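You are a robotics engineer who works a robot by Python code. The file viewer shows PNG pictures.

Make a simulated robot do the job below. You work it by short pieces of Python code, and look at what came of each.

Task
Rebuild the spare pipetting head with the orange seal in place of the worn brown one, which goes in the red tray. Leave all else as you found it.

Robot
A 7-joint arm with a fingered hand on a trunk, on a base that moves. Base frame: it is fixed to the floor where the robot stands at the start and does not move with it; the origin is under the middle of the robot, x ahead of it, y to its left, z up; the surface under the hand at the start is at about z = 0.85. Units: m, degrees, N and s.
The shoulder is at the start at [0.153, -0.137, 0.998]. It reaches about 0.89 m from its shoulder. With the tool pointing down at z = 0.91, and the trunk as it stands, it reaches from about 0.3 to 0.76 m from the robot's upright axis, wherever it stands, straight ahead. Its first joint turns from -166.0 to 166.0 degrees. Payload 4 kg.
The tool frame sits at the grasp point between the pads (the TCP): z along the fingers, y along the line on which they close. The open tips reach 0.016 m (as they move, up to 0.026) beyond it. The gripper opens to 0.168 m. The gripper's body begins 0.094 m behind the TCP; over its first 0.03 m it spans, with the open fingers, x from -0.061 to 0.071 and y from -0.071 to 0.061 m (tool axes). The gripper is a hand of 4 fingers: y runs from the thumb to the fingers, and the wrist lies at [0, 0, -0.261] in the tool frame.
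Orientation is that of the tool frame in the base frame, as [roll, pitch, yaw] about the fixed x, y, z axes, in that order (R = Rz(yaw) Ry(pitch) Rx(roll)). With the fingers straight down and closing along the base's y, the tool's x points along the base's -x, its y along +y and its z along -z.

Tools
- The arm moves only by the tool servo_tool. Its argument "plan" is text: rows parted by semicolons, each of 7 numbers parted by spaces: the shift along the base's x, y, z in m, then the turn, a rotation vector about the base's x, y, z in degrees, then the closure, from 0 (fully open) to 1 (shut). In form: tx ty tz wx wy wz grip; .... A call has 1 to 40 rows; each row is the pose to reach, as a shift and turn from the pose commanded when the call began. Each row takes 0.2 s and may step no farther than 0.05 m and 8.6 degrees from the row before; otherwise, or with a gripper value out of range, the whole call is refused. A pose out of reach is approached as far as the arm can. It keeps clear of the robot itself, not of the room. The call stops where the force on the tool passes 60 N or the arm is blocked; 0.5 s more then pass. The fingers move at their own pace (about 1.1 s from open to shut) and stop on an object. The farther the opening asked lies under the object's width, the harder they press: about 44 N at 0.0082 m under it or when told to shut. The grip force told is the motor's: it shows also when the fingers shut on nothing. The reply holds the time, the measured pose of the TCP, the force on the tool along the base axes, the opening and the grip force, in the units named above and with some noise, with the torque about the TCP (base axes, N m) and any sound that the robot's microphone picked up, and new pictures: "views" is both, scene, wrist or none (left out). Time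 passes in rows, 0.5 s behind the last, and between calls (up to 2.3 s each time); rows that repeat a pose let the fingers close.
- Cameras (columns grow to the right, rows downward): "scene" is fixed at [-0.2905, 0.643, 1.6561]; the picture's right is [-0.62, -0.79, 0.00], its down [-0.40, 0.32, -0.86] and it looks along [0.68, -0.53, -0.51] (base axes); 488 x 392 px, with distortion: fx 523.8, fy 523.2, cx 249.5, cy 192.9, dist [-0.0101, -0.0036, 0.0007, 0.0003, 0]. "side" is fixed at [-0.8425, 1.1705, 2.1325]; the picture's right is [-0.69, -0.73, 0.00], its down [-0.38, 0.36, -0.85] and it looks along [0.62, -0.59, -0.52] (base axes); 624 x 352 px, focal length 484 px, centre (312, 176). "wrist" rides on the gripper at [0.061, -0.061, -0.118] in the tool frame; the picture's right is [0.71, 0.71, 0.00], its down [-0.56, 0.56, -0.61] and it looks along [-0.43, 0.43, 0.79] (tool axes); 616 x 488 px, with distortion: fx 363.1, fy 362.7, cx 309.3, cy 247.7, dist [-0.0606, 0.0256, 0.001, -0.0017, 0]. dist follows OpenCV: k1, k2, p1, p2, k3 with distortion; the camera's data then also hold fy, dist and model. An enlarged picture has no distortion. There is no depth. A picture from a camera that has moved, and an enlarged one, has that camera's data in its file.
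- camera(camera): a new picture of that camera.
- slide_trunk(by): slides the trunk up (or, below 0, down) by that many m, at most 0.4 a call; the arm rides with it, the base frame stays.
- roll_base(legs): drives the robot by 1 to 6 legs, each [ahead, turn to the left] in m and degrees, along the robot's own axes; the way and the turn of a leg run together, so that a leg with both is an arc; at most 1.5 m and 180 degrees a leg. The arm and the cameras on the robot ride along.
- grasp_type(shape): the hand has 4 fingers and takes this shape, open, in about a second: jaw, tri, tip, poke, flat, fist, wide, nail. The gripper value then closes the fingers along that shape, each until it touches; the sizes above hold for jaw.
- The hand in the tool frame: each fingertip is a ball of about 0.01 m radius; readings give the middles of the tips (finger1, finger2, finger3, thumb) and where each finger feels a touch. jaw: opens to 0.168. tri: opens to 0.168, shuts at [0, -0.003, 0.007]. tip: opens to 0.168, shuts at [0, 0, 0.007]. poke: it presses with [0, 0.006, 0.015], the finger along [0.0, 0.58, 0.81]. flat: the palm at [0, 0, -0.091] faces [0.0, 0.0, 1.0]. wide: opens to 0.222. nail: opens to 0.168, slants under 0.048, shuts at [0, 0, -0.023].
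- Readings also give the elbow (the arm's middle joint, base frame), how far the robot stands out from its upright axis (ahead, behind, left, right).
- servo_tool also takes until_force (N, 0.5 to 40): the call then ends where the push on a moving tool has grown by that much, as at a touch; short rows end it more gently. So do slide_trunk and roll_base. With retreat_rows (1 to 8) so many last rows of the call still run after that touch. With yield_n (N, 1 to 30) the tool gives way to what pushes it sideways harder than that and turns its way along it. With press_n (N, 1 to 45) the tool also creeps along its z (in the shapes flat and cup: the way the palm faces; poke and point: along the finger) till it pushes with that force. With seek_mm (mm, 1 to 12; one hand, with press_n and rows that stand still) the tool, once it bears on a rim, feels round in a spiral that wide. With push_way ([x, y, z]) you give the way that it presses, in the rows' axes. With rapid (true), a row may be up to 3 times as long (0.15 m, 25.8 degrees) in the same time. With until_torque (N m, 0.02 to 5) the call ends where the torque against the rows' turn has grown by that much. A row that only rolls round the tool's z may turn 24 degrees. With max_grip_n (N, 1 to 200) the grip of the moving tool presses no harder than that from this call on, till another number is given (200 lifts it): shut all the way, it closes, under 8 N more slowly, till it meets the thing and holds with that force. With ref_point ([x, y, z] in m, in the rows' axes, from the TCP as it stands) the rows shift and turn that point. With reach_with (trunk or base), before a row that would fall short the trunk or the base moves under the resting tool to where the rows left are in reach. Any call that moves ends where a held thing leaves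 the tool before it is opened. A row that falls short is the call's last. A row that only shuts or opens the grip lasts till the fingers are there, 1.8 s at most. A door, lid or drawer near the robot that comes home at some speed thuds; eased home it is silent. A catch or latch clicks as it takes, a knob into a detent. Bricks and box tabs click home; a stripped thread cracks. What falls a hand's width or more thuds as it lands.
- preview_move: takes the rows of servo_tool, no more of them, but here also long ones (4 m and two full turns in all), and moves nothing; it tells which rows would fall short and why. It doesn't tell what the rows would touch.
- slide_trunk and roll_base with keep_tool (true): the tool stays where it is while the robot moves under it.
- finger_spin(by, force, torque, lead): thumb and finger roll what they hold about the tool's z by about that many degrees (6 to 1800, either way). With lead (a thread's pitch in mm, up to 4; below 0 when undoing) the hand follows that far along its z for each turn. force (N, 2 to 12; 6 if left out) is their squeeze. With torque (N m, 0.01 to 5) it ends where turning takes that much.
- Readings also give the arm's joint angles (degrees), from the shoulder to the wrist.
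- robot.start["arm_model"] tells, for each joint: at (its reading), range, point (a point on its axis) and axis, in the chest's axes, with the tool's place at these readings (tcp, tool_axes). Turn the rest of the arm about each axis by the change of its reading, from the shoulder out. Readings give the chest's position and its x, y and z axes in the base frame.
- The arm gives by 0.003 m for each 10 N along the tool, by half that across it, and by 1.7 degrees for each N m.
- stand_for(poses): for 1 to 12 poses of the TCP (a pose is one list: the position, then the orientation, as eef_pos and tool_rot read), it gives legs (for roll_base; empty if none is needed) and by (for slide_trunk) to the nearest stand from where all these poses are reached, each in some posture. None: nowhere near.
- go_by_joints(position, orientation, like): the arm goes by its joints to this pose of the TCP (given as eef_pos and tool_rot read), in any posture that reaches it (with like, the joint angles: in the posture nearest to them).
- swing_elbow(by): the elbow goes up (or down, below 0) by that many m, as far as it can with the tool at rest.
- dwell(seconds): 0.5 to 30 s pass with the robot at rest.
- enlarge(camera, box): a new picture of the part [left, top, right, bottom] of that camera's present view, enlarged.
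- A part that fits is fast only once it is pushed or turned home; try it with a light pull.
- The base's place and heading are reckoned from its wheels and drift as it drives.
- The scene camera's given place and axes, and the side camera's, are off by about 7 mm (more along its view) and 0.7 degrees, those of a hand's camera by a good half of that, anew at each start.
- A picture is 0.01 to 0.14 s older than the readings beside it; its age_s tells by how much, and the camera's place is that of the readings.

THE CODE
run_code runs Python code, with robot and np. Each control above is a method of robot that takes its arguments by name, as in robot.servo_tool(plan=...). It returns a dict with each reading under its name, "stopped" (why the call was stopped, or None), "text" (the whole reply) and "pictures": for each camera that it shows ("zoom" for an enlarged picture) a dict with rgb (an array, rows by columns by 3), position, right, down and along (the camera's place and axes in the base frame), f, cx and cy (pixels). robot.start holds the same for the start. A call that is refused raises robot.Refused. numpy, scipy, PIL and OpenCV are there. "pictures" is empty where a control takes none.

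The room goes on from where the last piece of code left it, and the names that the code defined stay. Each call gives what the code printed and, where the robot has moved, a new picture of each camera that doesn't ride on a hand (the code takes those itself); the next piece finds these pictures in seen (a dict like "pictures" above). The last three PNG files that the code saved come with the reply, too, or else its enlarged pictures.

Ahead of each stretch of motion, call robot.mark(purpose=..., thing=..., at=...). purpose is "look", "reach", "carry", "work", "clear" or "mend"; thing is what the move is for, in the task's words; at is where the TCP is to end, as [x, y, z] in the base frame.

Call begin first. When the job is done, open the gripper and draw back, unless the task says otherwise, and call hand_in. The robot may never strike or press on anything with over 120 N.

Request:
begin()

```text
The code runs in /workdir/runs/start0.
clock: 0.0
eef_pos: [0.4013, -0.2527, 1.1698]
tool_rot: [180.0, 0.0, 179.9]
contact_force: [0.0, 0.3, 0.0]
ft_torque: [0.01, 0.01, 0.01]
opening: 0.1678
grasp_force: 0.1
shape: jaw
fingertips: [[0.093, 0.0003, 0.0081], [0.0006, 0.0932, 0.0067], [-0.0933, -0.0005, 0.0077], [0.0003, -0.0924, 0.0071]]
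joint angles: [55.9, -30.9, -8.3, 87.7, 0.0, 100.7, -115.0]
elbow: [0.1503, -0.1371, 1.3429]
trunk travel left (down, up): [-0.561, 0.029]
robot x, y, heading: [-0.0024, -0.0, 0.2]
stands out: [0.505, 0.255, 0.267, 0.358]
chest position: [0.0002, -0.0001, 1.0769]
chest axes: [[1.0, 0.0, 0.0], [0.0, 1.0, 0.0], [0.0, 0.0, 1.0]]
at 0 s; pictures: scene, side
```

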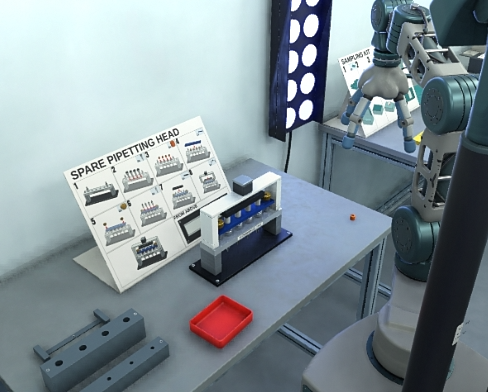

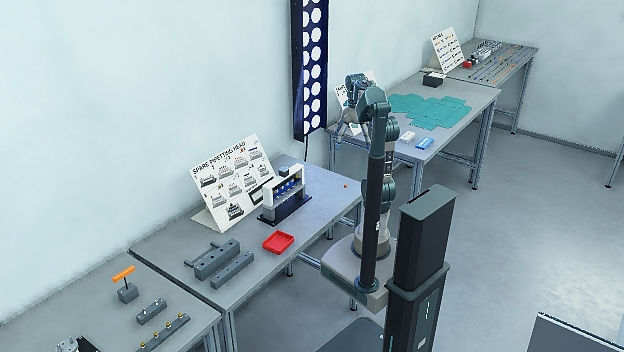

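```python
from PIL import Image
import cv2
print(robot.start.keys())
def save(p,n): Image.fromarray(p['rgb']).save(n)
r=robot.enlarge(camera='scene',box=[55,105,245,300]); save(r['pictures']['zoom'],'a.png'); print(r['pictures']['zoom']['rgb'].shape)
r=robot.enlarge(camera='scene',box=[180,160,305,290]); save(r['pictures']['zoom'],'b.png')
r=robot.camera(camera='wrist'); save(r['pictures']['wrist'],'c.png')
print({k:v for k,v in r['pictures']['wrist'].items() if k!='rgb'})
print(robot.start['arm_model'])
```

```text
dict_keys(['stopped', 'text', 'clock', 'eef_pos', 'tool_rot', 'contact_force', 'ft_torque', 'opening', 'grasp_force', 'shape', 'fingertips', 'joint angles', 'elbow', 'trunk travel left (down, up)', 'robot x, y, heading', 'stands out', 'chest position', 'chest axes', 'pictures', 'arm_model'])
(392, 488, 3)
{'position': array([ 0.3398, -0.3142,  1.2886]), 'right': array([-7.062e-01,  7.080e-01, -2.000e-04]), 'down': array([0.5583, 0.5569, 0.6149]), 'along': array([ 0.4355,  0.4341, -0.7886]), 'f': 363.1, 'cx': 309.3, 'cy': 247.7, 'fy': 362.7, 'dist': array([-0.0606,  0.0256,  0.001 , -0.0017,  0.    ]), 'model': 'radial', 'age_s': 0.043}
{'at': [55.91, -30.93, -8.34, 87.68, -0.02, 100.66, -114.96], 'range': [[-164.0, 164.0], [-135.0, 135.0], [-84.0, 118.0], [2.0, 147.0], [-84.0, 84.0], [-115.0, 115.0], [-172.0, 172.0]], 'point': [[0.06, 0.0, -0.1597], [0.153, -0.1374, -0.0797], [0.153, -0.1374, 0.0001], [0.1508, -0.1364, 0.2648], [0.3332, -0.2214, 0.3392], [0.3999, -0.2524, 0.3531], [0.3999, -0.2524, 0.2831]], 'axis': [[0.0, 0.0, -1.0], [0.0, 0.0, -1.0], [0.4223, 0.9064, 0.0], [0.4223, 0.9064, 0.0], [0.1677, -0.0782, -0.9827], [0.422, 0.9066, -0.0001], [0.0, -0.0001, -1.0]], 'slides': [False, False, False, False, False, False, False], 'tcp': [0.3999, -0.2525,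 0.0923], 'tool_axes': [[-1.0, 0.0001, 0.0], [0.0001, 1.0, -0.0001], [0.0, -0.0001, -1.0]]}
at 0 s; pictures: a.png, b.png, c.png
```

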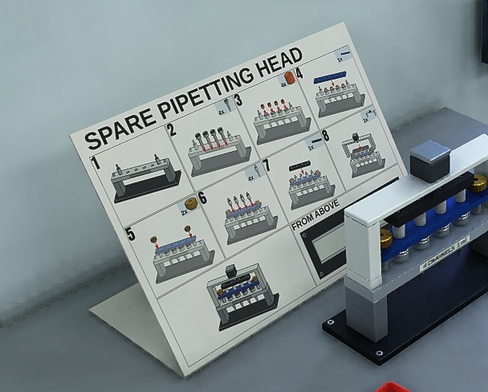

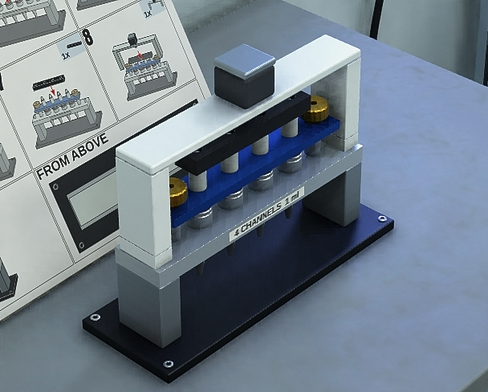

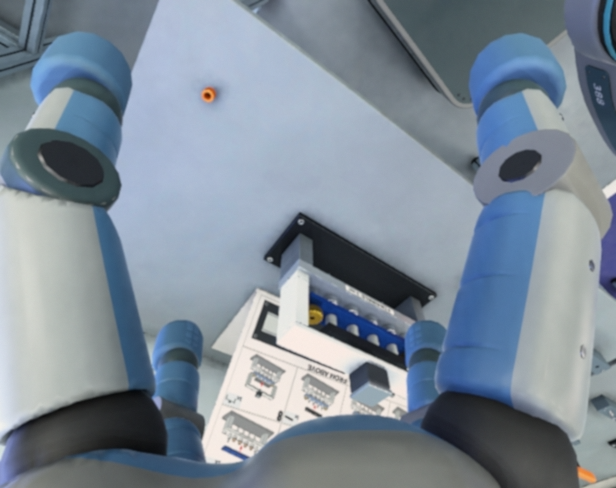

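```python
def zoom(cam,box,n=None,scale=1):
    r=robot.enlarge(camera=cam,box=box); p=r['pictures']['zoom']
    if n:
        im=Image.fromarray(p['rgb'])
        if scale!=1: im=im.resize((int(im.width*scale),int(im.height*scale)),Image.LANCZOS)
        im.save(n)
    return p
zoom('scene',[70,150,150,215],'a.png',2)
zoom('scene',[140,125,220,190],'b.png',2)
zoom('scene',[90,190,180,265],'c.png',2)
```

```text
at 0 s; pictures: a.png, b.png, c.png
```

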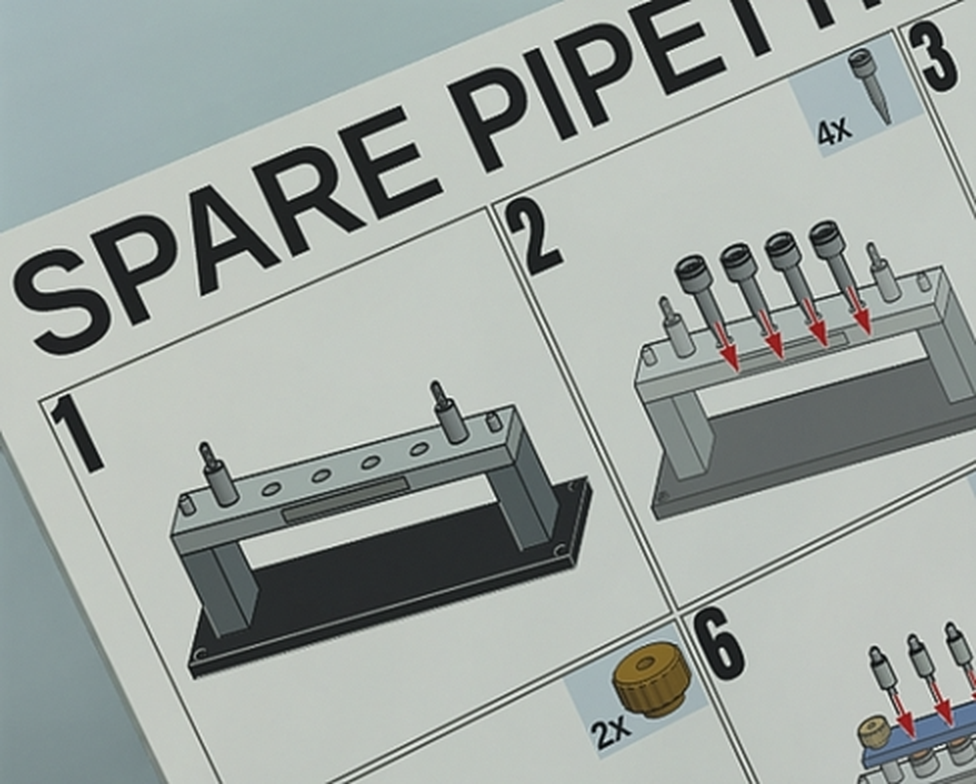

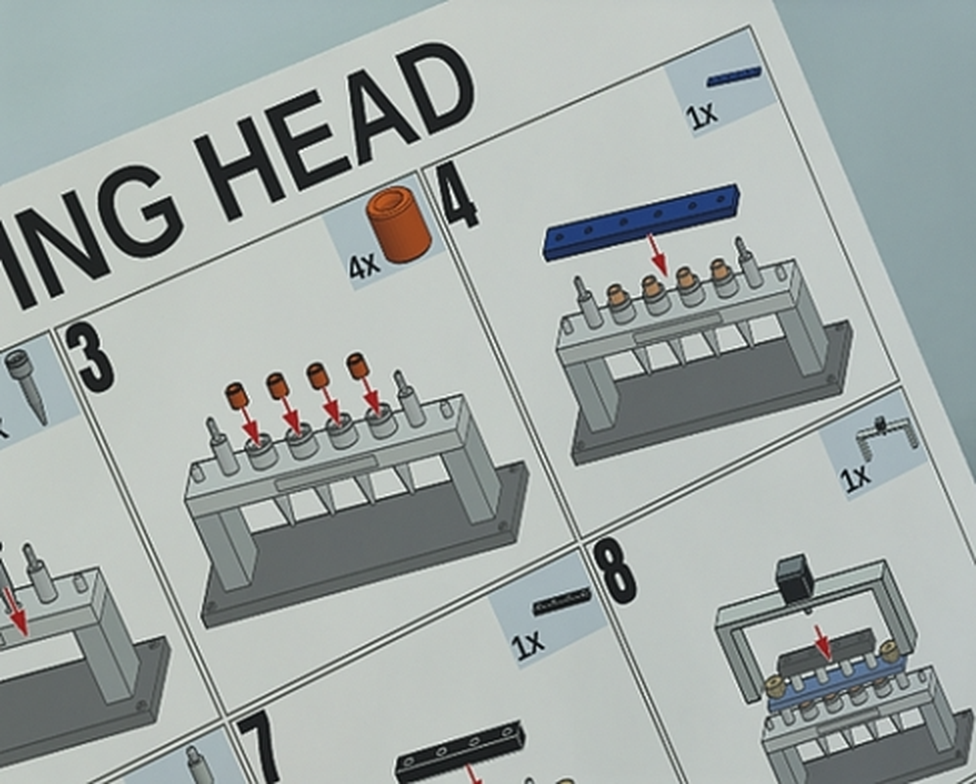

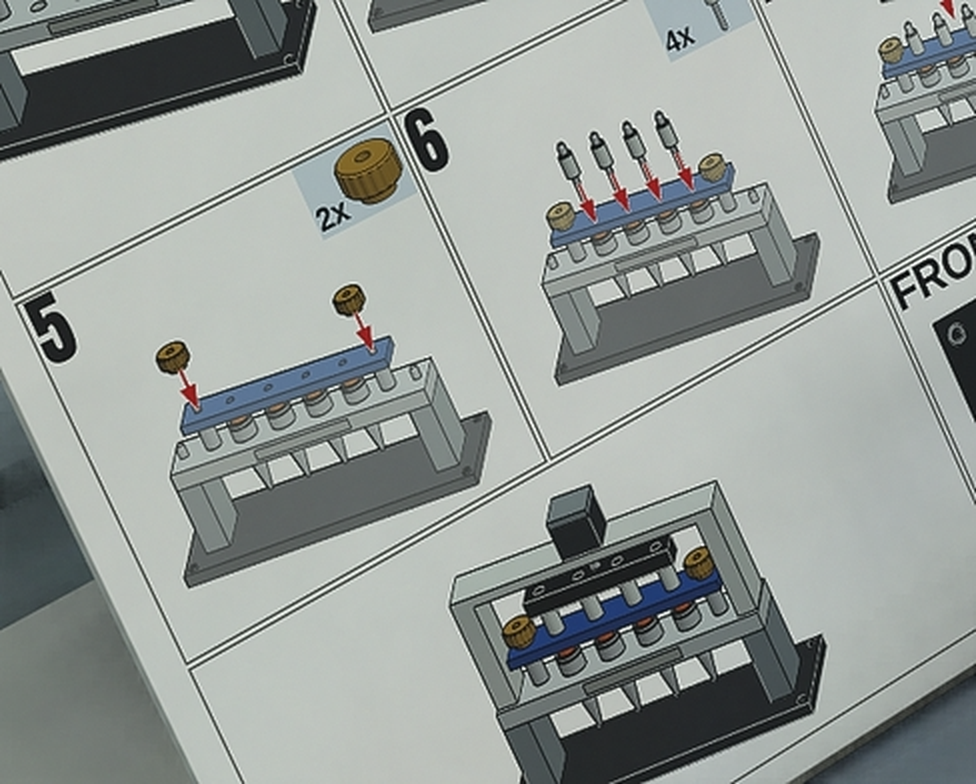

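```python
zoom('scene',[155,160,235,225],'a.png',2)
zoom('scene',[115,220,195,285],'b.png',2)
zoom('scene',[25,290,185,392],'c.png',2)
```

```text
at 0 s; pictures: a.png, b.png, c.png
```

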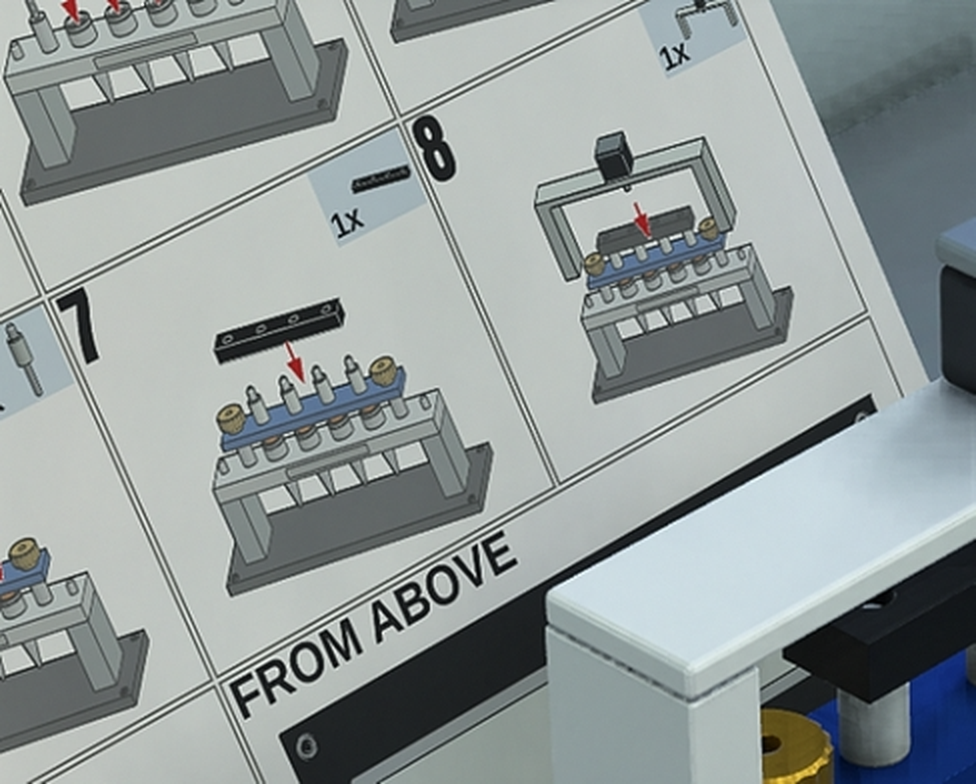

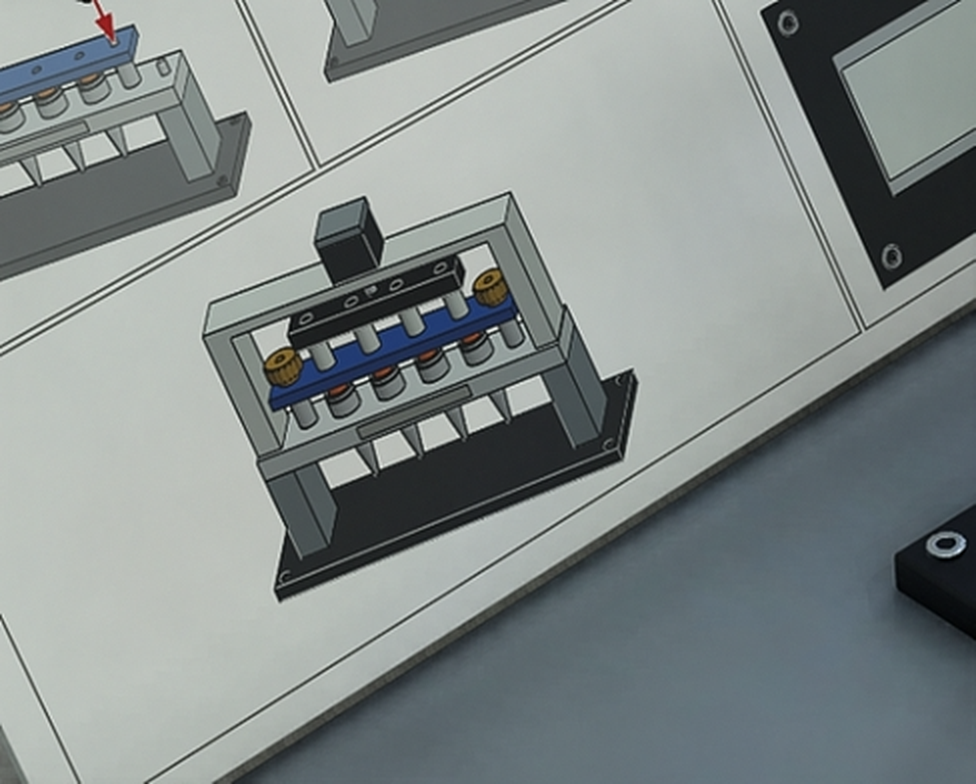

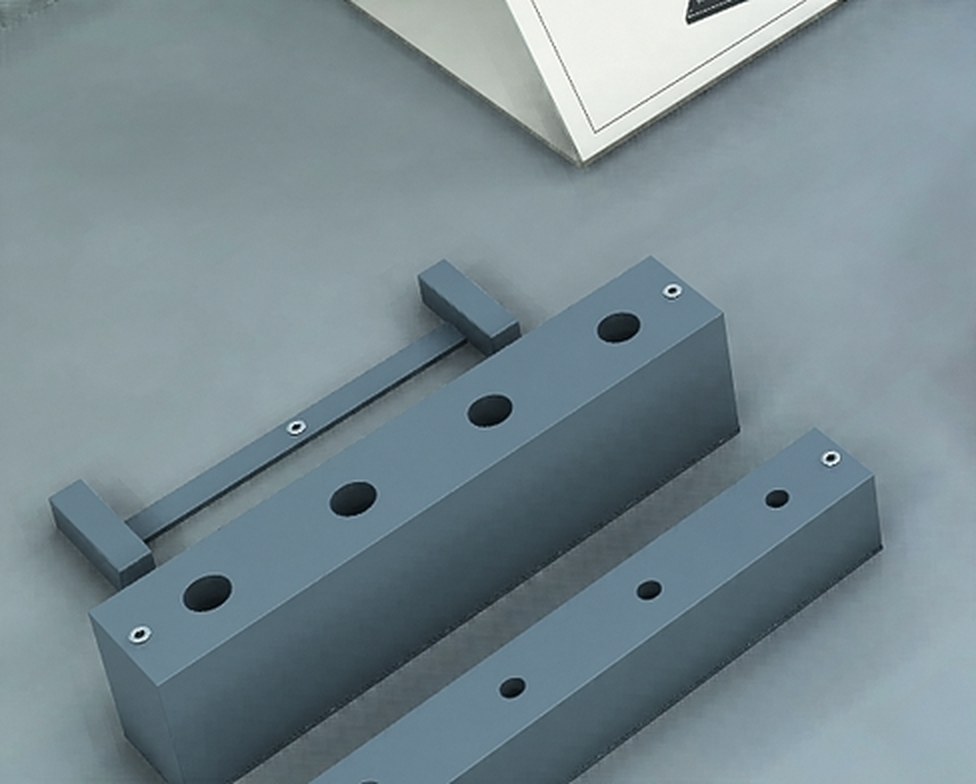

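```python
Z={}
Z['s1']=zoom('scene',[190,195,270,260],'a.png',2)
Z['s2']=zoom('scene',[220,165,300,230],'b.png',2)
Z['w1']=zoom('wrist',[250,200,450,410],'c.png',2)
for k in Z: print({kk:v for kk,v in Z[k].items() if kk!='rgb'})
```

```text
{'position': array([-0.2905,  0.643 ,  1.6561]), 'right': array([-0.6168, -0.7871,  0.    ]), 'down': array([-0.4032,  0.3159, -0.8589]), 'along': array([ 0.676 , -0.5297, -0.5122]), 'f': 3151.6, 'cx': 361.5, 'cy': -12.5, 'age_s': 0.084}
{'position': array([-0.2905,  0.643 ,  1.6561]), 'right': array([-0.6168, -0.7871,  0.    ]), 'down': array([-0.4032,  0.3159, -0.8589]), 'along': array([ 0.676 , -0.5297, -0.5122]), 'f': 3155.6, 'cx': 180.5, 'cy': 168.1, 'age_s': 0.084}
{'position': array([ 0.3398, -0.3142,  1.2886]), 'right': array([-7.062e-01,  7.080e-01, -2.000e-04]), 'down': array([0.5583, 0.5569, 0.6149]), 'along': array([ 0.4355,  0.4341, -0.7886]), 'f': 828.0, 'cx': 212.3, 'cy': 110.2, 'age_s': 0.043}
at 0 s; pictures: a.png, b.png, c.png
```

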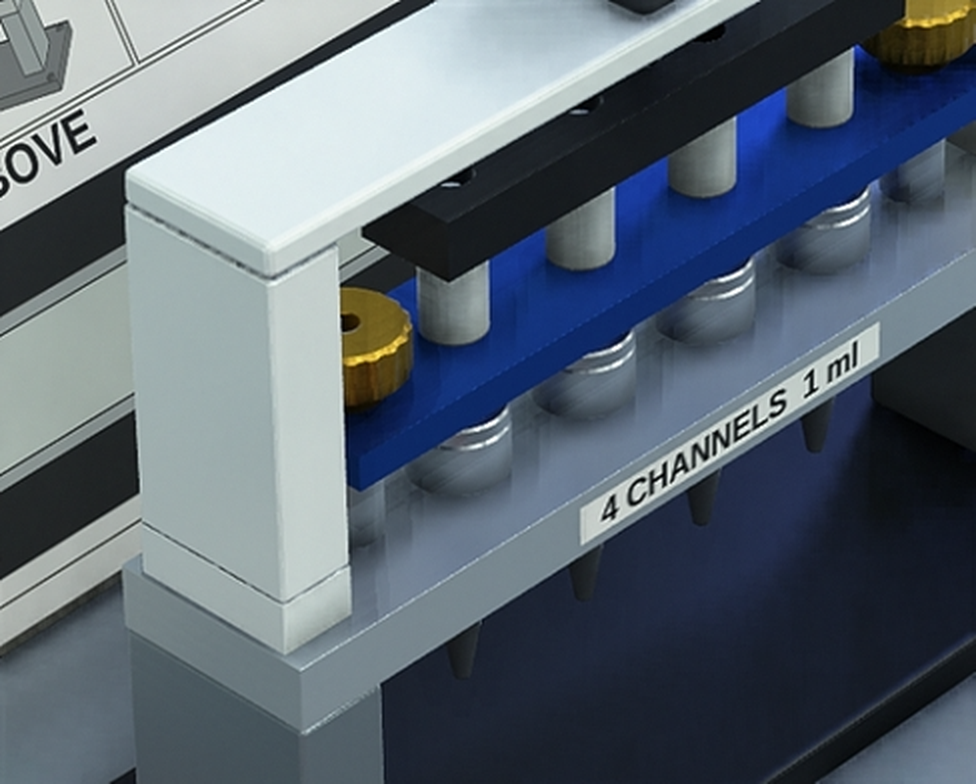

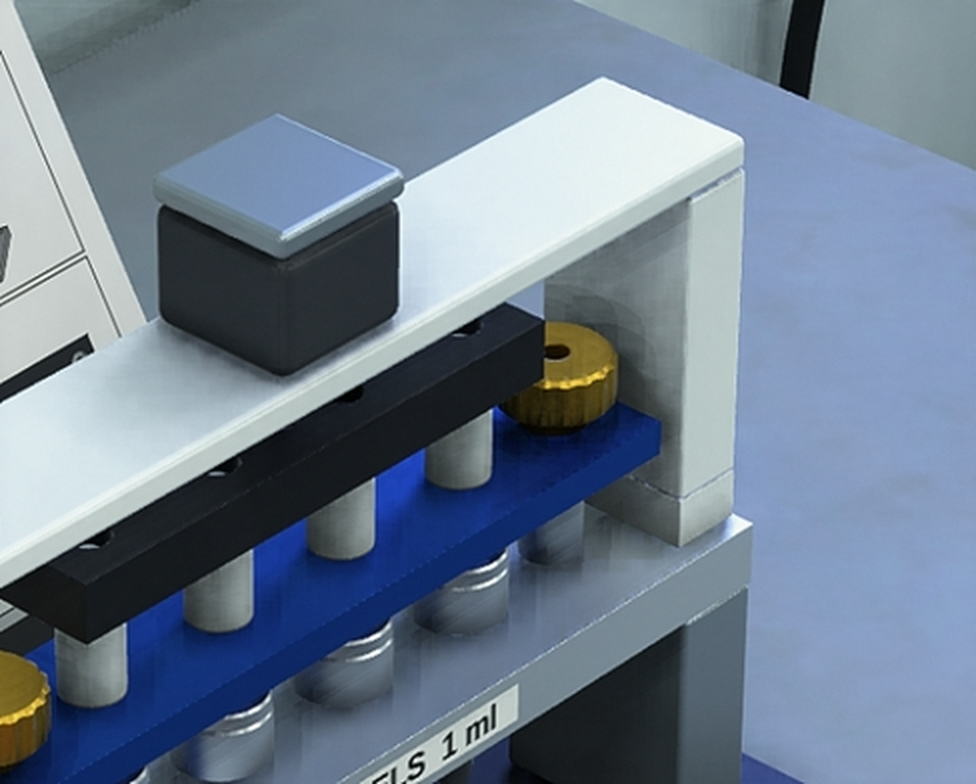

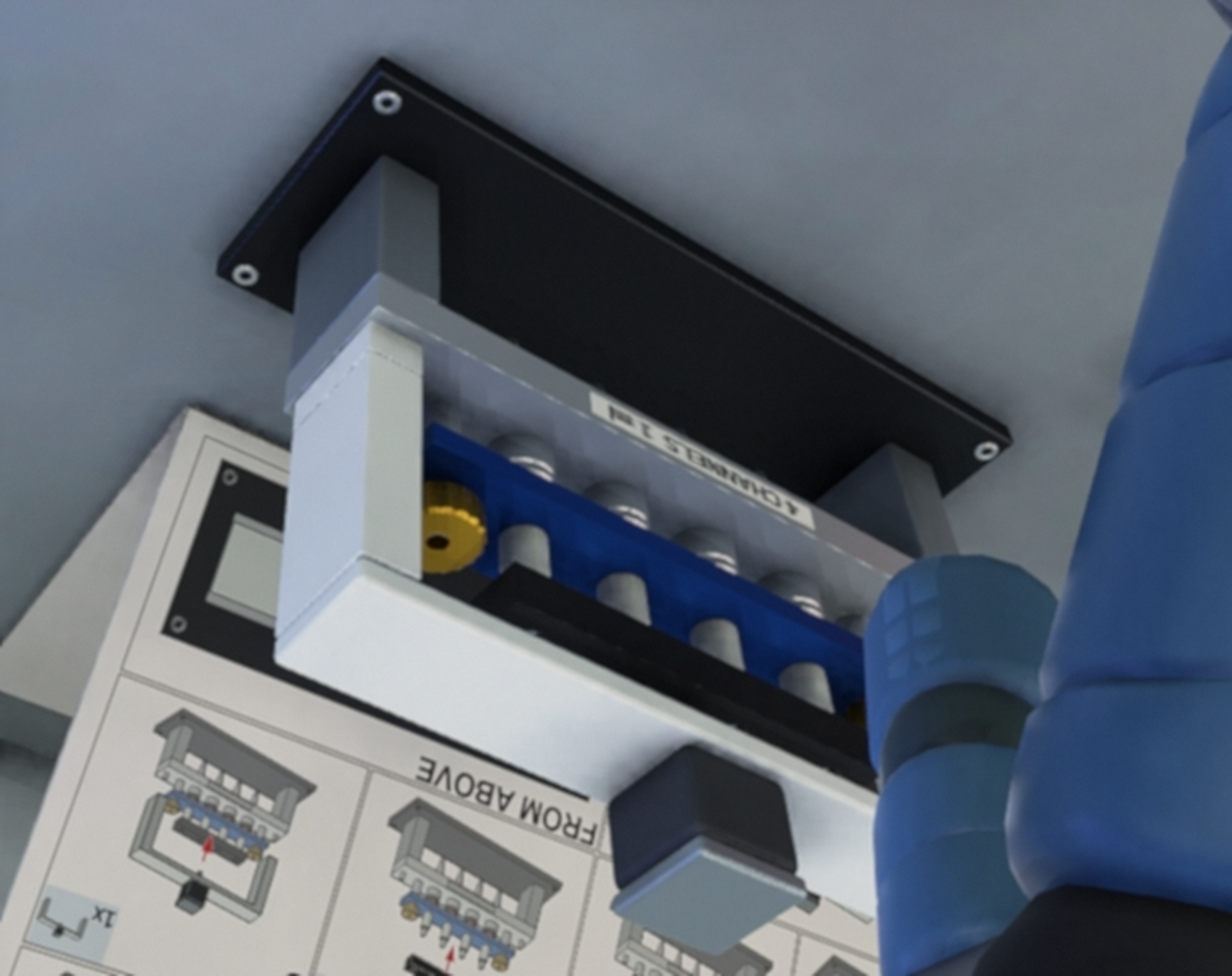

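```python
def ray(p,u,v,s=1):
    if s!=1: u=(u+0.5)/s-0.5; v=(v+0.5)/s-0.5
    if 'dist' in p and p['dist'] is not None and np.any(p['dist']):
        K=np.array([[p['f'],0,p['cx']],[0,p.get('fy',p['f']),p['cy']],[0,0,1]])
        x,y=cv2.undistortPoints(np.array([[[u,v]]],float),K,np.array(p['dist'],float))[0,0]
    else:
        x=(u-p['cx'])/p['f']; y=(v-p['cy'])/p.get('fy',p['f'])
    d=np.array(p['along'])+x*np.array(p['right'])+y*np.array(p['down'])
    return np.array(p['position'],float),d/np.linalg.norm(d)
def onz(p,u,v,z,s=1):
    o,d=ray(p,u,v,s); return o+d*(z-o[2])/d[2]
def tri(*rays):
    A=np.zeros((3,3));b=np.zeros(3)
    for o,d in rays:
        M=np.eye(3)-np.outer(d,d);A+=M;b+=M@o
    X=np.linalg.solve(A,b)
    return X,[float(np.linalg.norm(np.cross(X-o,d))) for o,d in rays]
def proj(p,X,s=1):
    X=np.atleast_2d(X)-np.array(p['position'])
    c=np.stack([X@p['right'],X@p['down'],X@p['along']],1)
    if 'dist' in p and p['dist'] is not None and np.any(p['dist']):
        K=np.array([[p['f'],0,p['cx']],[0,p.get('fy',p['f']),p['cy']],[0,0,1]])
        uv=cv2.projectPoints(c,np.zeros(3),np.zeros(3),K,np.array(p['dist'],float))[0][:,0]
    else:
        uv=np.stack([p['f']*c[:,0]/c[:,2]+p['cx'],p.get('fy',p['f'])*c[:,1]/c[:,2]+p['cy']],1)
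    return (uv+0.5)*s-0.5
np.set_printoptions(precision=4,suppress=True)
print('top right front',tri(ray(Z['s2'],744,139,2),ray(Z['w1'],360,571,2)))
print('top right back',tri(ray(Z['s2'],603,77,2),ray(Z['w1'],276,660,2)))
print('nut R',tri(ray(Z['s2'],558,351,2),ray(Z['w1'],437,542,2)))
print('deck R front',tri(ray(Z['s2'],752,525,2),ray(Z['w1'],378,308,2)))
print('blue R front',tri(ray(Z['s2'],660,421,2),ray(Z['w1'],433,450,2)))
Z['s3']=zoom('scene',[180,200,305,300],'a.png',2)
Z['s4']=zoom('scene',[325,195,395,250],'b.png',2)
Z['d1']=zoom('side',[180,210,300,300],'c.png',2)
```

```text
top right front (array([ 0.5566, -0.1158,  1.0331]), [0.006687185910167034, 0.006687185910167009])
top right back (array([ 0.5929, -0.1089,  1.0346]), [0.006758618875573841, 0.006758618875573661])
nut R (array([ 0.5694, -0.0769,  0.9914]), [0.007581991193717976, 0.007581991193717699])
deck R front (array([ 0.5526, -0.116 ,  0.9419]), [0.008265579476742687, 0.008265579476742701])
blue R front (array([ 0.5554, -0.0918,  0.9764]), [0.008693813013123823, 0.008693813013123768])
at 0 s; pictures: a.png, b.png, c.png
```

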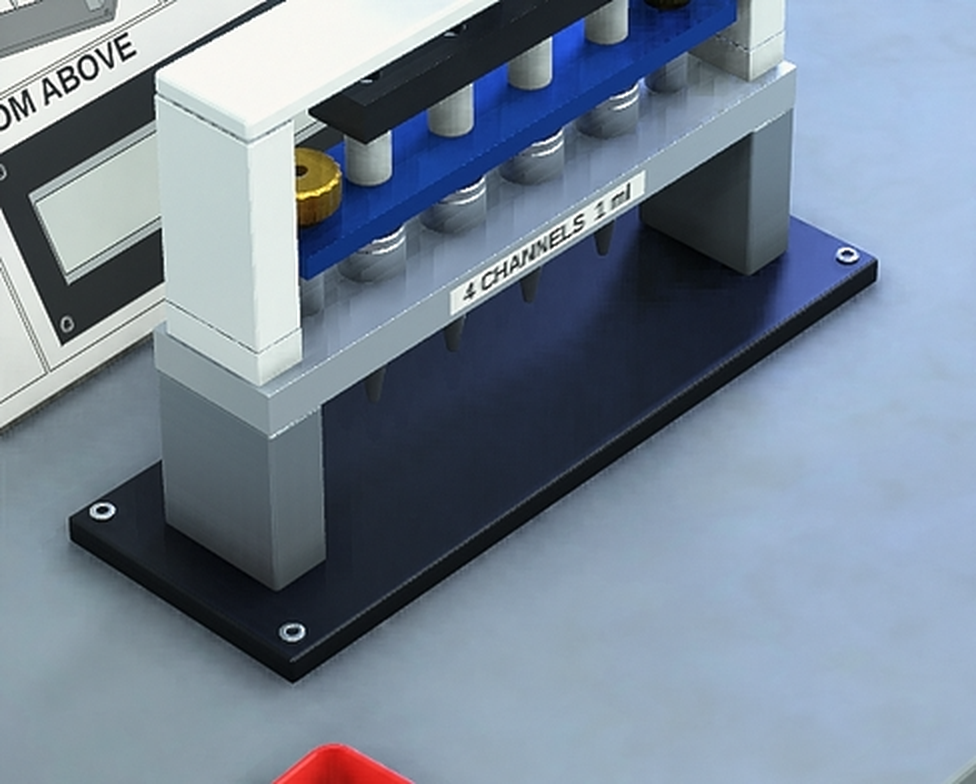

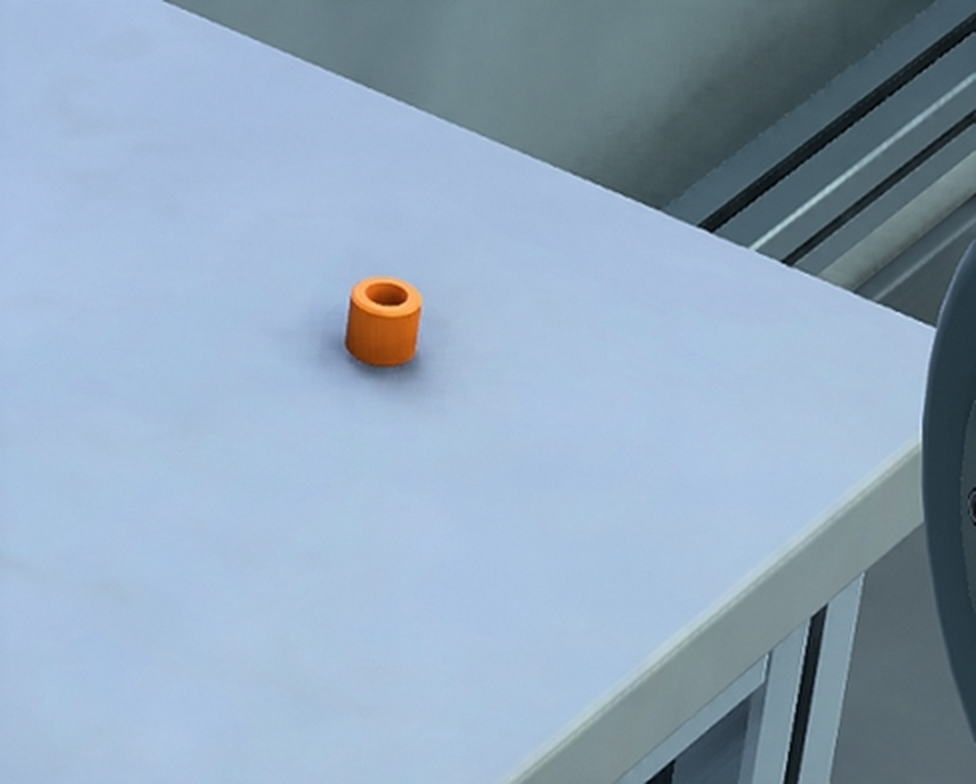

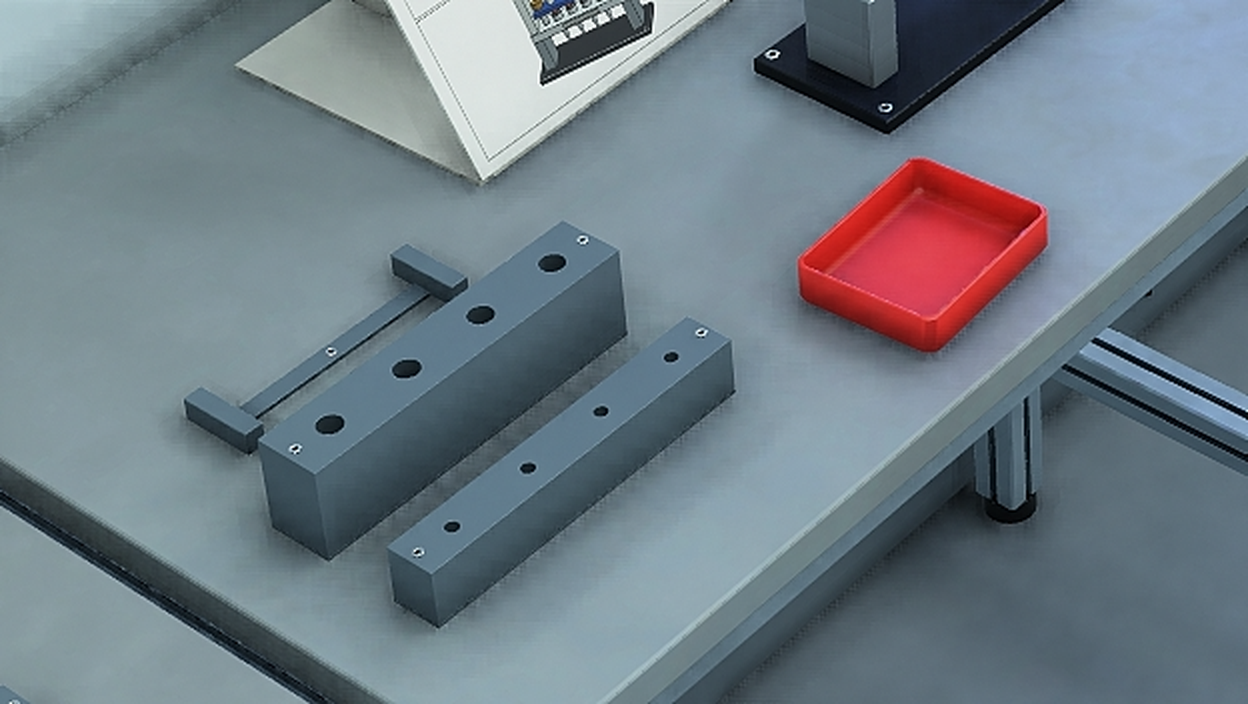

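```python
print('base screws scene',[onz(Z['s3'],u,v,0.858,2) for u,v in [(102,511),(292,631),(847,255)]])
print('base screws wrist',[onz(Z['w1'],u,v,0.858,2) for u,v in [(987,451),(387,102),(245,274)]])
print('seal scene',onz(Z['s4'],386,295,0.862,2),onz(Z['s4'],382,347,0.85,2))
W0=robot.camera(camera='wrist')['pictures']['wrist']
print('seal wrist',onz(W0,209,95,0.862))
for n,(u,v,z) in dict(tray1=(920,160,.87),tray2=(1047,208,.87),tray3=(932,320,.87),tray4=(798,262,.87),sm1=(671,357,.885),sm4=(452,526,.885),smc=(440,627,.85),bg1=(552,263,.905),bg4=(330,424,.905),bgc=(330,560,.85),rest1=(430,265,.862),rest2=(225,410,.862),card=(482,182,.85),card2=(236,66,.85),s1=(772,54,.858),s2=(885,107,.858)).items():
    print(n,onz(Z['d1'],u,v,z,2))
Z['h']=zoom('scene',[330,75,430,160],'a.png',2)
Z['hd']=zoom('side',[320,100,380,150],'b.png',2)
Z['d2']=zoom('side',[245,155,360,235],'c.png',2)
```

```text
base screws scene [array([0.5782, 0.1357, 0.858 ]), array([0.4956, 0.122 , 0.858 ]), array([ 0.5387, -0.1372,  0.858 ])]
base screws wrist [array([0.5072, 0.1461, 0.858 ]), array([ 0.5527, -0.1188,  0.858 ]), array([ 0.6367, -0.1042,  0.858 ])]
seal scene [ 0.4858 -0.3272  0.862 ] [ 0.4852 -0.3271  0.85  ]
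seal wrist [ 0.4999 -0.315   0.862 ]
tray1 [0.4303 0.1644 0.87  ]
tray2 [0.3525 0.142  0.87  ]
tray3 [0.3251 0.2446 0.87  ]
tray4 [0.4082 0.2655 0.87  ]
sm1 [0.3789 0.3679 0.885 ]
sm4 [0.3532 0.5147 0.885 ]
smc [0.3341 0.5386 0.85  ]
bg1 [0.4583 0.3813 0.905 ]
bg4 [0.4325 0.5282 0.905 ]
bgc [0.4074 0.5518 0.85  ]
rest1 [0.5463 0.4008 0.862 ]
rest2 [0.5218 0.538  0.862 ]
card [0.5991 0.3336 0.85  ]
card2 [0.7829 0.3746 0.85  ]
s1 [0.5742 0.1534 0.858 ]
s2 [0.4921 0.1384 0.858 ]
at 0 s; pictures: a.png, b.png, c.png
```

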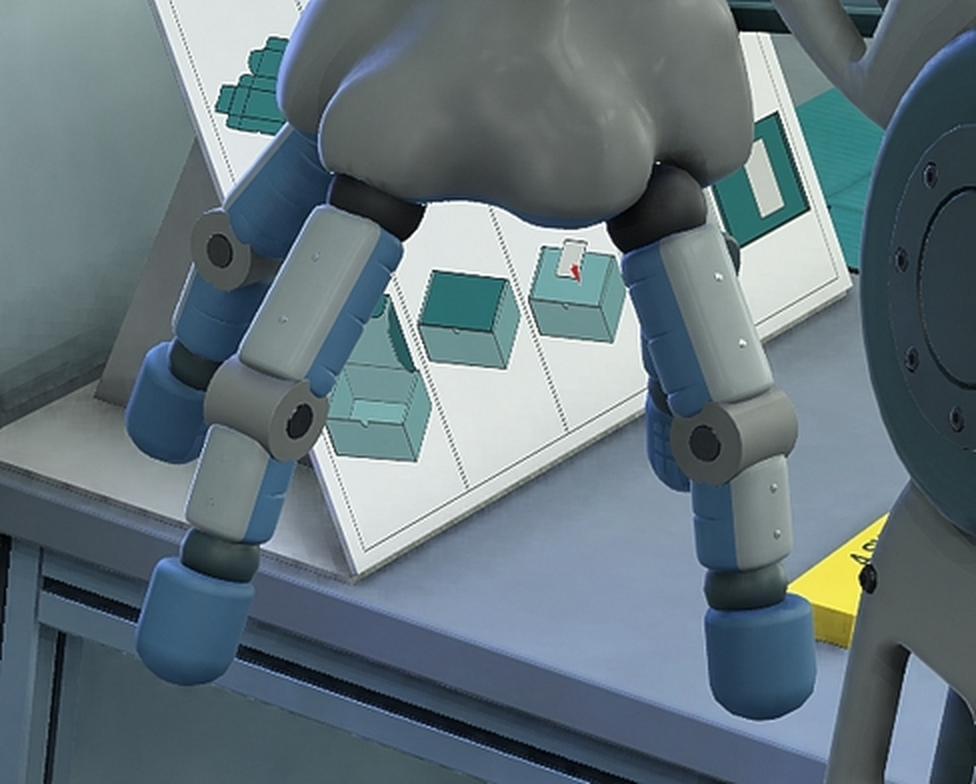

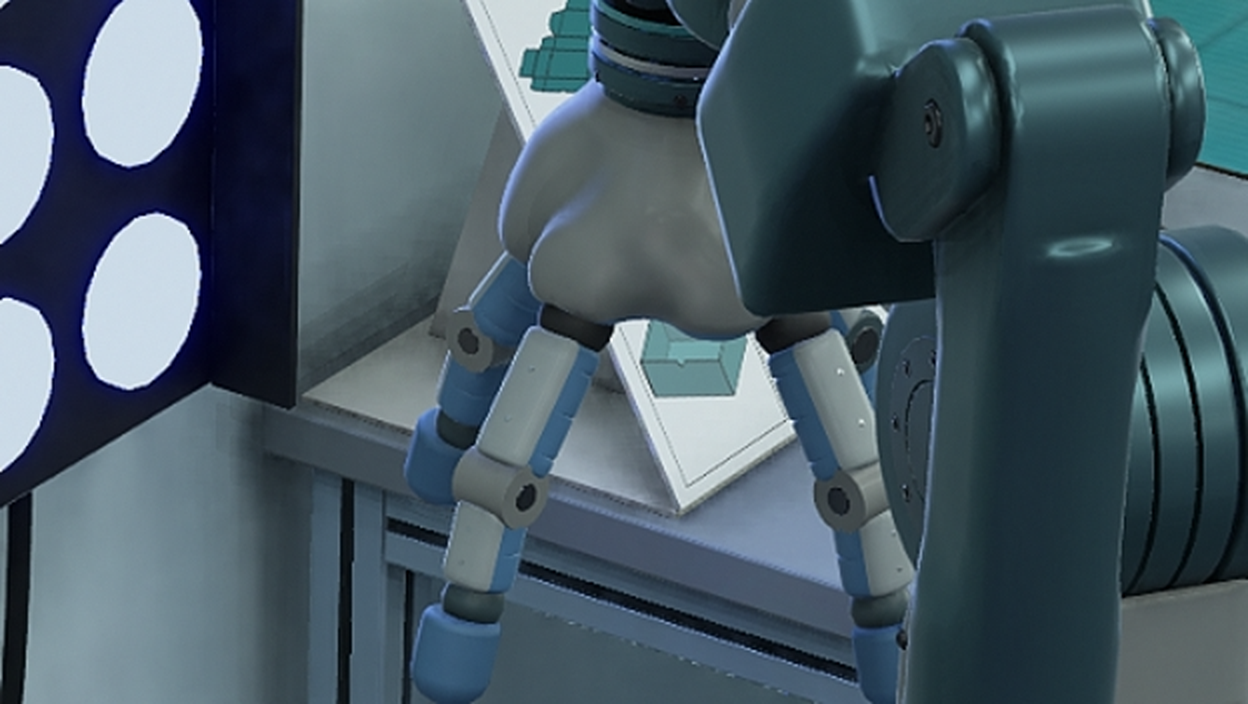

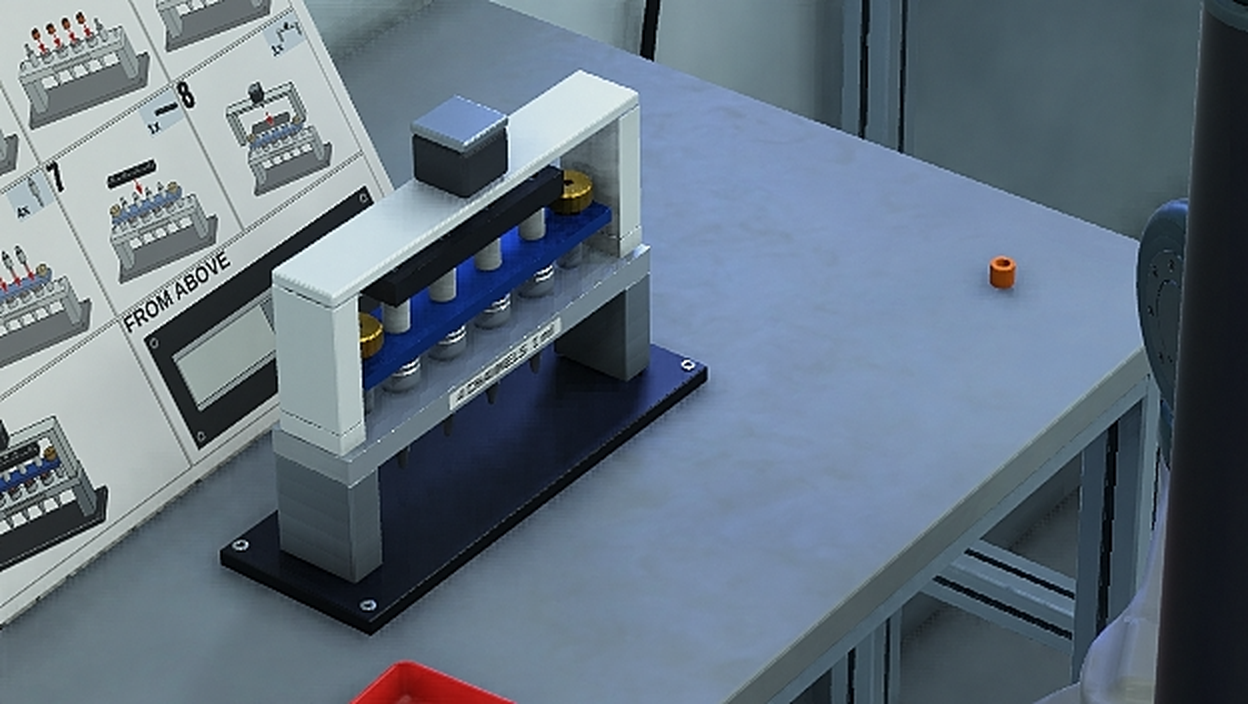

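```python
from scipy.spatial.transform import Rotation as Rot
for i in range(5):
    r=robot.camera(camera='wrist'); p=r['pictures']['wrist']
    print(r.get('eef_pos'),r.get('tool_rot'),p['position'],p['along'],p['right'])
print(r.keys()); print(r['text'])
for tgt in [(0.567,0.017,1.15),(0.567,0.017,0.96),(0.535,0.47,0.875),(0.36,0.52,0.90),(0.495,-0.32,0.86),(0.38,0.2,0.87),(0.45,-0.12,0.97)]:
    d=np.array(tgt)-np.array([0.4013,-0.2527,1.1698])
    r=robot.preview_move(plan=f"{d[0]} {d[1]} {d[2]} 0 0 -80 0")
    print(tgt,r['text'])
```

```text
None None [ 0.3398 -0.3142  1.2886] [ 0.4355  0.4341 -0.7886] [-0.7062  0.708  -0.0002]
None None [ 0.3398 -0.3142  1.2886] [ 0.4355  0.4341 -0.7886] [-0.7062  0.708  -0.0002]
None None [ 0.3398 -0.3142  1.2886] [ 0.4355  0.4341 -0.7886] [-0.7062  0.708  -0.0002]
None None [ 0.3398 -0.3142  1.2886] [ 0.4355  0.4341 -0.7886] [-0.7062  0.708  -0.0002]
None None [ 0.3398 -0.3142  1.2886] [ 0.4355  0.4341 -0.7886] [-0.7062  0.708  -0.0002]
dict_keys(['stopped', 'text', 'taken', 'pictures'])
taken
(0.567, 0.017, 1.15) every row is in reach
fingertips at the last pose, as now bent (base frame): [[0.549, 0.109, 1.143], [0.657, 0.033, 1.143], [0.582, -0.074, 1.143], [0.474, 0.001, 1.143]]
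(0.567, 0.017, 0.96) every row is in reach
fingertips at the last pose, as now bent (base frame): [[0.549, 0.109, 0.953], [0.657, 0.033, 0.953], [0.582, -0.074, 0.953], [0.474, 0.001, 0.953]]
(0.535, 0.47, 0.875) every row is in reach
fingertips at the last pose, as now bent (base frame): [[0.517, 0.562, 0.868], [0.625, 0.486, 0.868], [0.55, 0.379, 0.868], [0.442, 0.454, 0.868]]
(0.36, 0.52, 0.9) every row is in reach
fingertips at the last pose, as now bent (base frame): [[0.342, 0.612, 0.893], [0.45, 0.536, 0.893], [0.375, 0.429, 0.893], [0.267, 0.504, 0.893]]
(0.495, -0.32, 0.86) every row is in reach
fingertips at the last pose, as now bent (base frame): [[0.477, -0.228, 0.853], [0.585, -0.304, 0.853], [0.51, -0.411, 0.853], [0.402, -0.336, 0.853]]
(0.38, 0.2, 0.87) every row is in reach
fingertips at the last pose, as now bent (base frame): [[0.362, 0.292, 0.863], [0.47, 0.216, 0.863], [0.395, 0.109, 0.863], [0.287, 0.184, 0.863]]
(0.45, -0.12, 0.97) every row is in reach
fingertips at the last pose, as now bent (base frame): [[0.432, -0.028, 0.963], [0.54, -0.104, 0.963], [0.465, -0.211, 0.963], [0.357, -0.136, 0.963]]
at 0 s; pictures: scene, side
```

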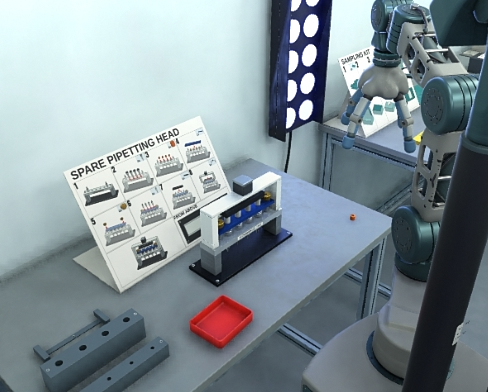

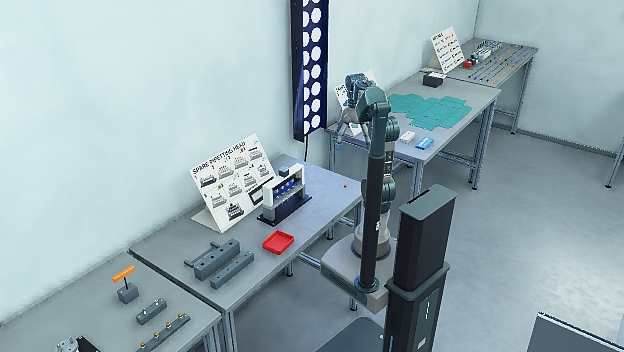

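```python
R0=np.diag([-1.,1,-1])
def Rpsi(psi): return Rot.from_euler('z',psi,degrees=True).as_matrix()@R0
class S: pass
st=S(); st.p=np.array([0.3999,-0.2525,1.1697]); st.R=Rpsi(0); st.g=0.0
LOG=[]
def show(r,full=False):
    LOG.append(r)
    if full: print(r['text']); return
    keys=['clock','eef_pos','tool_rot','contact_force','ft_torque','opening','grasp_force','fingertips']
    print('cmd',st.p,'|',' '.join(f"{k}={r.get(k)}" for k in keys))
    std=set(robot.start.keys())
    print('   stopped:',r.get('stopped'),{k:v for k,v in r.items() if k not in std})
def plan_of(poses):
    rows=[]
    for p,R,g in poses:
        w=Rot.from_matrix(R@st.R.T).as_rotvec(degrees=True); d=p-st.p
        rows.append(' '.join(f'{x:.5f}' for x in [*d,*w,min(1,max(0,g))]))
    return '; '.join(rows)
def run(poses,quiet=False,full=False,**kw):
    r=robot.servo_tool(plan=plan_of(poses),**kw)
    st.p,st.R,st.g=np.array(poses[-1][0],float),poses[-1][1],poses[-1][2]
    if not quiet: show(r,full)
    else: LOG.append(r)
    return r
def smooth(wps,R=None,g=None,vmax=0.04,acc=0.014,blend=0.03,rspan=(0,1),gspan=(0,1),vend=None,vstart=None):
    """rows through way points, corners rounded, speed eased"""
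    P=[st.p.copy()]+[np.array(w,float) for w in wps]
    pts=[P[0]]
    for i in range(1,len(P)-1):
        a,b,c=P[i-1],P[i],P[i+1]; l1=np.linalg.norm(b-a); l2=np.linalg.norm(c-b)
        bl=blend[i-1] if hasattr(blend,'__len__') else blend
        q0=b+(a-b)/l1*min(bl,l1*(0.5 if i>1 else 0.9)); q1=b+(c-b)/l2*min(bl,l2*(0.5 if i<len(P)-2 else 0.9))
        for t in np.linspace(0,1,12): pts.append((1-t)**2*q0+2*t*(1-t)*b+t*t*q1)
    pts.append(P[-1]); pts=np.array(pts)
    s=np.r_[0,np.cumsum(np.linalg.norm(np.diff(pts,axis=0),axis=1)+1e-9)]; L=s[-1]
    R1=st.R if R is None else R; g1=st.g if g is None else g
    rv=Rot.from_matrix(R1@st.R.T).as_rotvec(); ang=np.degrees(np.linalg.norm(rv))
    if ang>1: vmax=min(vmax,7.5*L*(rspan[1]-rspan[0])/ang)
    ss=np.linspace(0,L,2001); sm=(ss[1:]+ss[:-1])/2
    v=np.minimum(vmax,np.minimum(np.sqrt(2*(vstart or acc)*sm),np.sqrt(2*(vend or acc)*(L-sm))))
    t=np.r_[0,np.cumsum(np.diff(ss)/v)]; n=max(1,int(np.ceil(t[-1])))
    out=[]
    for k in range(1,n+1):
        sk=np.interp(k/n*t[-1],t,ss); p=np.array([np.interp(sk,s,pts[:,j]) for j in range(3)]); u=sk/L
        ur=np.clip((u-rspan[0])/(rspan[1]-rspan[0]),0,1); ug=np.clip((u-gspan[0])/(gspan[1]-gspan[0]),0,1)
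        out.append((p,Rot.from_rotvec(rv*ur).as_matrix()@st.R,st.g+(g1-st.g)*ug))
    out[-1]=(P[-1],R1,g1)
    return out
def G(op): return 1-op/0.168
def mark(purpose,thing,at): robot.mark(purpose=purpose,thing=thing,at=[float(x) for x in at])
tgt=[0.567,0.017,1.15]
mark('reach','bridge of the pipetting head',tgt)
rows=smooth([tgt],R=Rpsi(-80.25)); print(len(rows))
r=run(rows,full=True,views='wrist')
W1=r['pictures']['wrist']; save(W1,'a.png'); print({k:v for k,v in W1.items() if k!='rgb'})
```

```text
13
clock: 3.1
eef_pos: [0.5693, 0.0171, 1.1507]
tool_rot: [-180.0, 0.0, 99.7]
contact_force: [0.5, 0.5, -0.1]
ft_torque: [0.0, 0.01, 0.03]
opening: 0.1678
grasp_force: 0.0
shape: jaw
fingertips: [[0.093, 0.0003, 0.0081], [0.0006, 0.0932, 0.0067], [-0.0933, -0.0005, 0.0077], [0.0003, -0.0924, 0.0071]]
joint angles: [9.3, -16.5, 7.5, 73.8, -0.1, 98.8, -2.4]
elbow: [0.2942, -0.0173, 1.3339]
joints allow a turn about the tool's z of: [190.0, -180.0]
trunk travel left (down, up): [-0.561, 0.029]
robot x, y, heading: [-0.0024, -0.0, 0.2]
stands out: [0.673, 0.255, 0.267, 0.267]
chest position: [0.0002, 0.0, 1.0769]
chest axes: [[1.0, 0.0, -0.0001], [0.0, 1.0, -0.0001], [0.0001, 0.0001, 1.0]]
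{'position': array([0.4998, 0.0664, 1.2697]), 'right': array([ 0.5786,  0.8156, -0.0003]), 'down': array([ 0.6442, -0.4568,  0.6135]), 'along': array([ 0.5003, -0.3552, -0.7896]), 'f': 363.1, 'cx': 309.3, 'cy': 247.7, 'fy': 362.7, 'dist': array([-0.0606,  0.0256,  0.001 , -0.0017,  0.    ]), 'model': 'radial', 'age_s': 0.05}
at 3 s; pictures: scene, side, a.png
```

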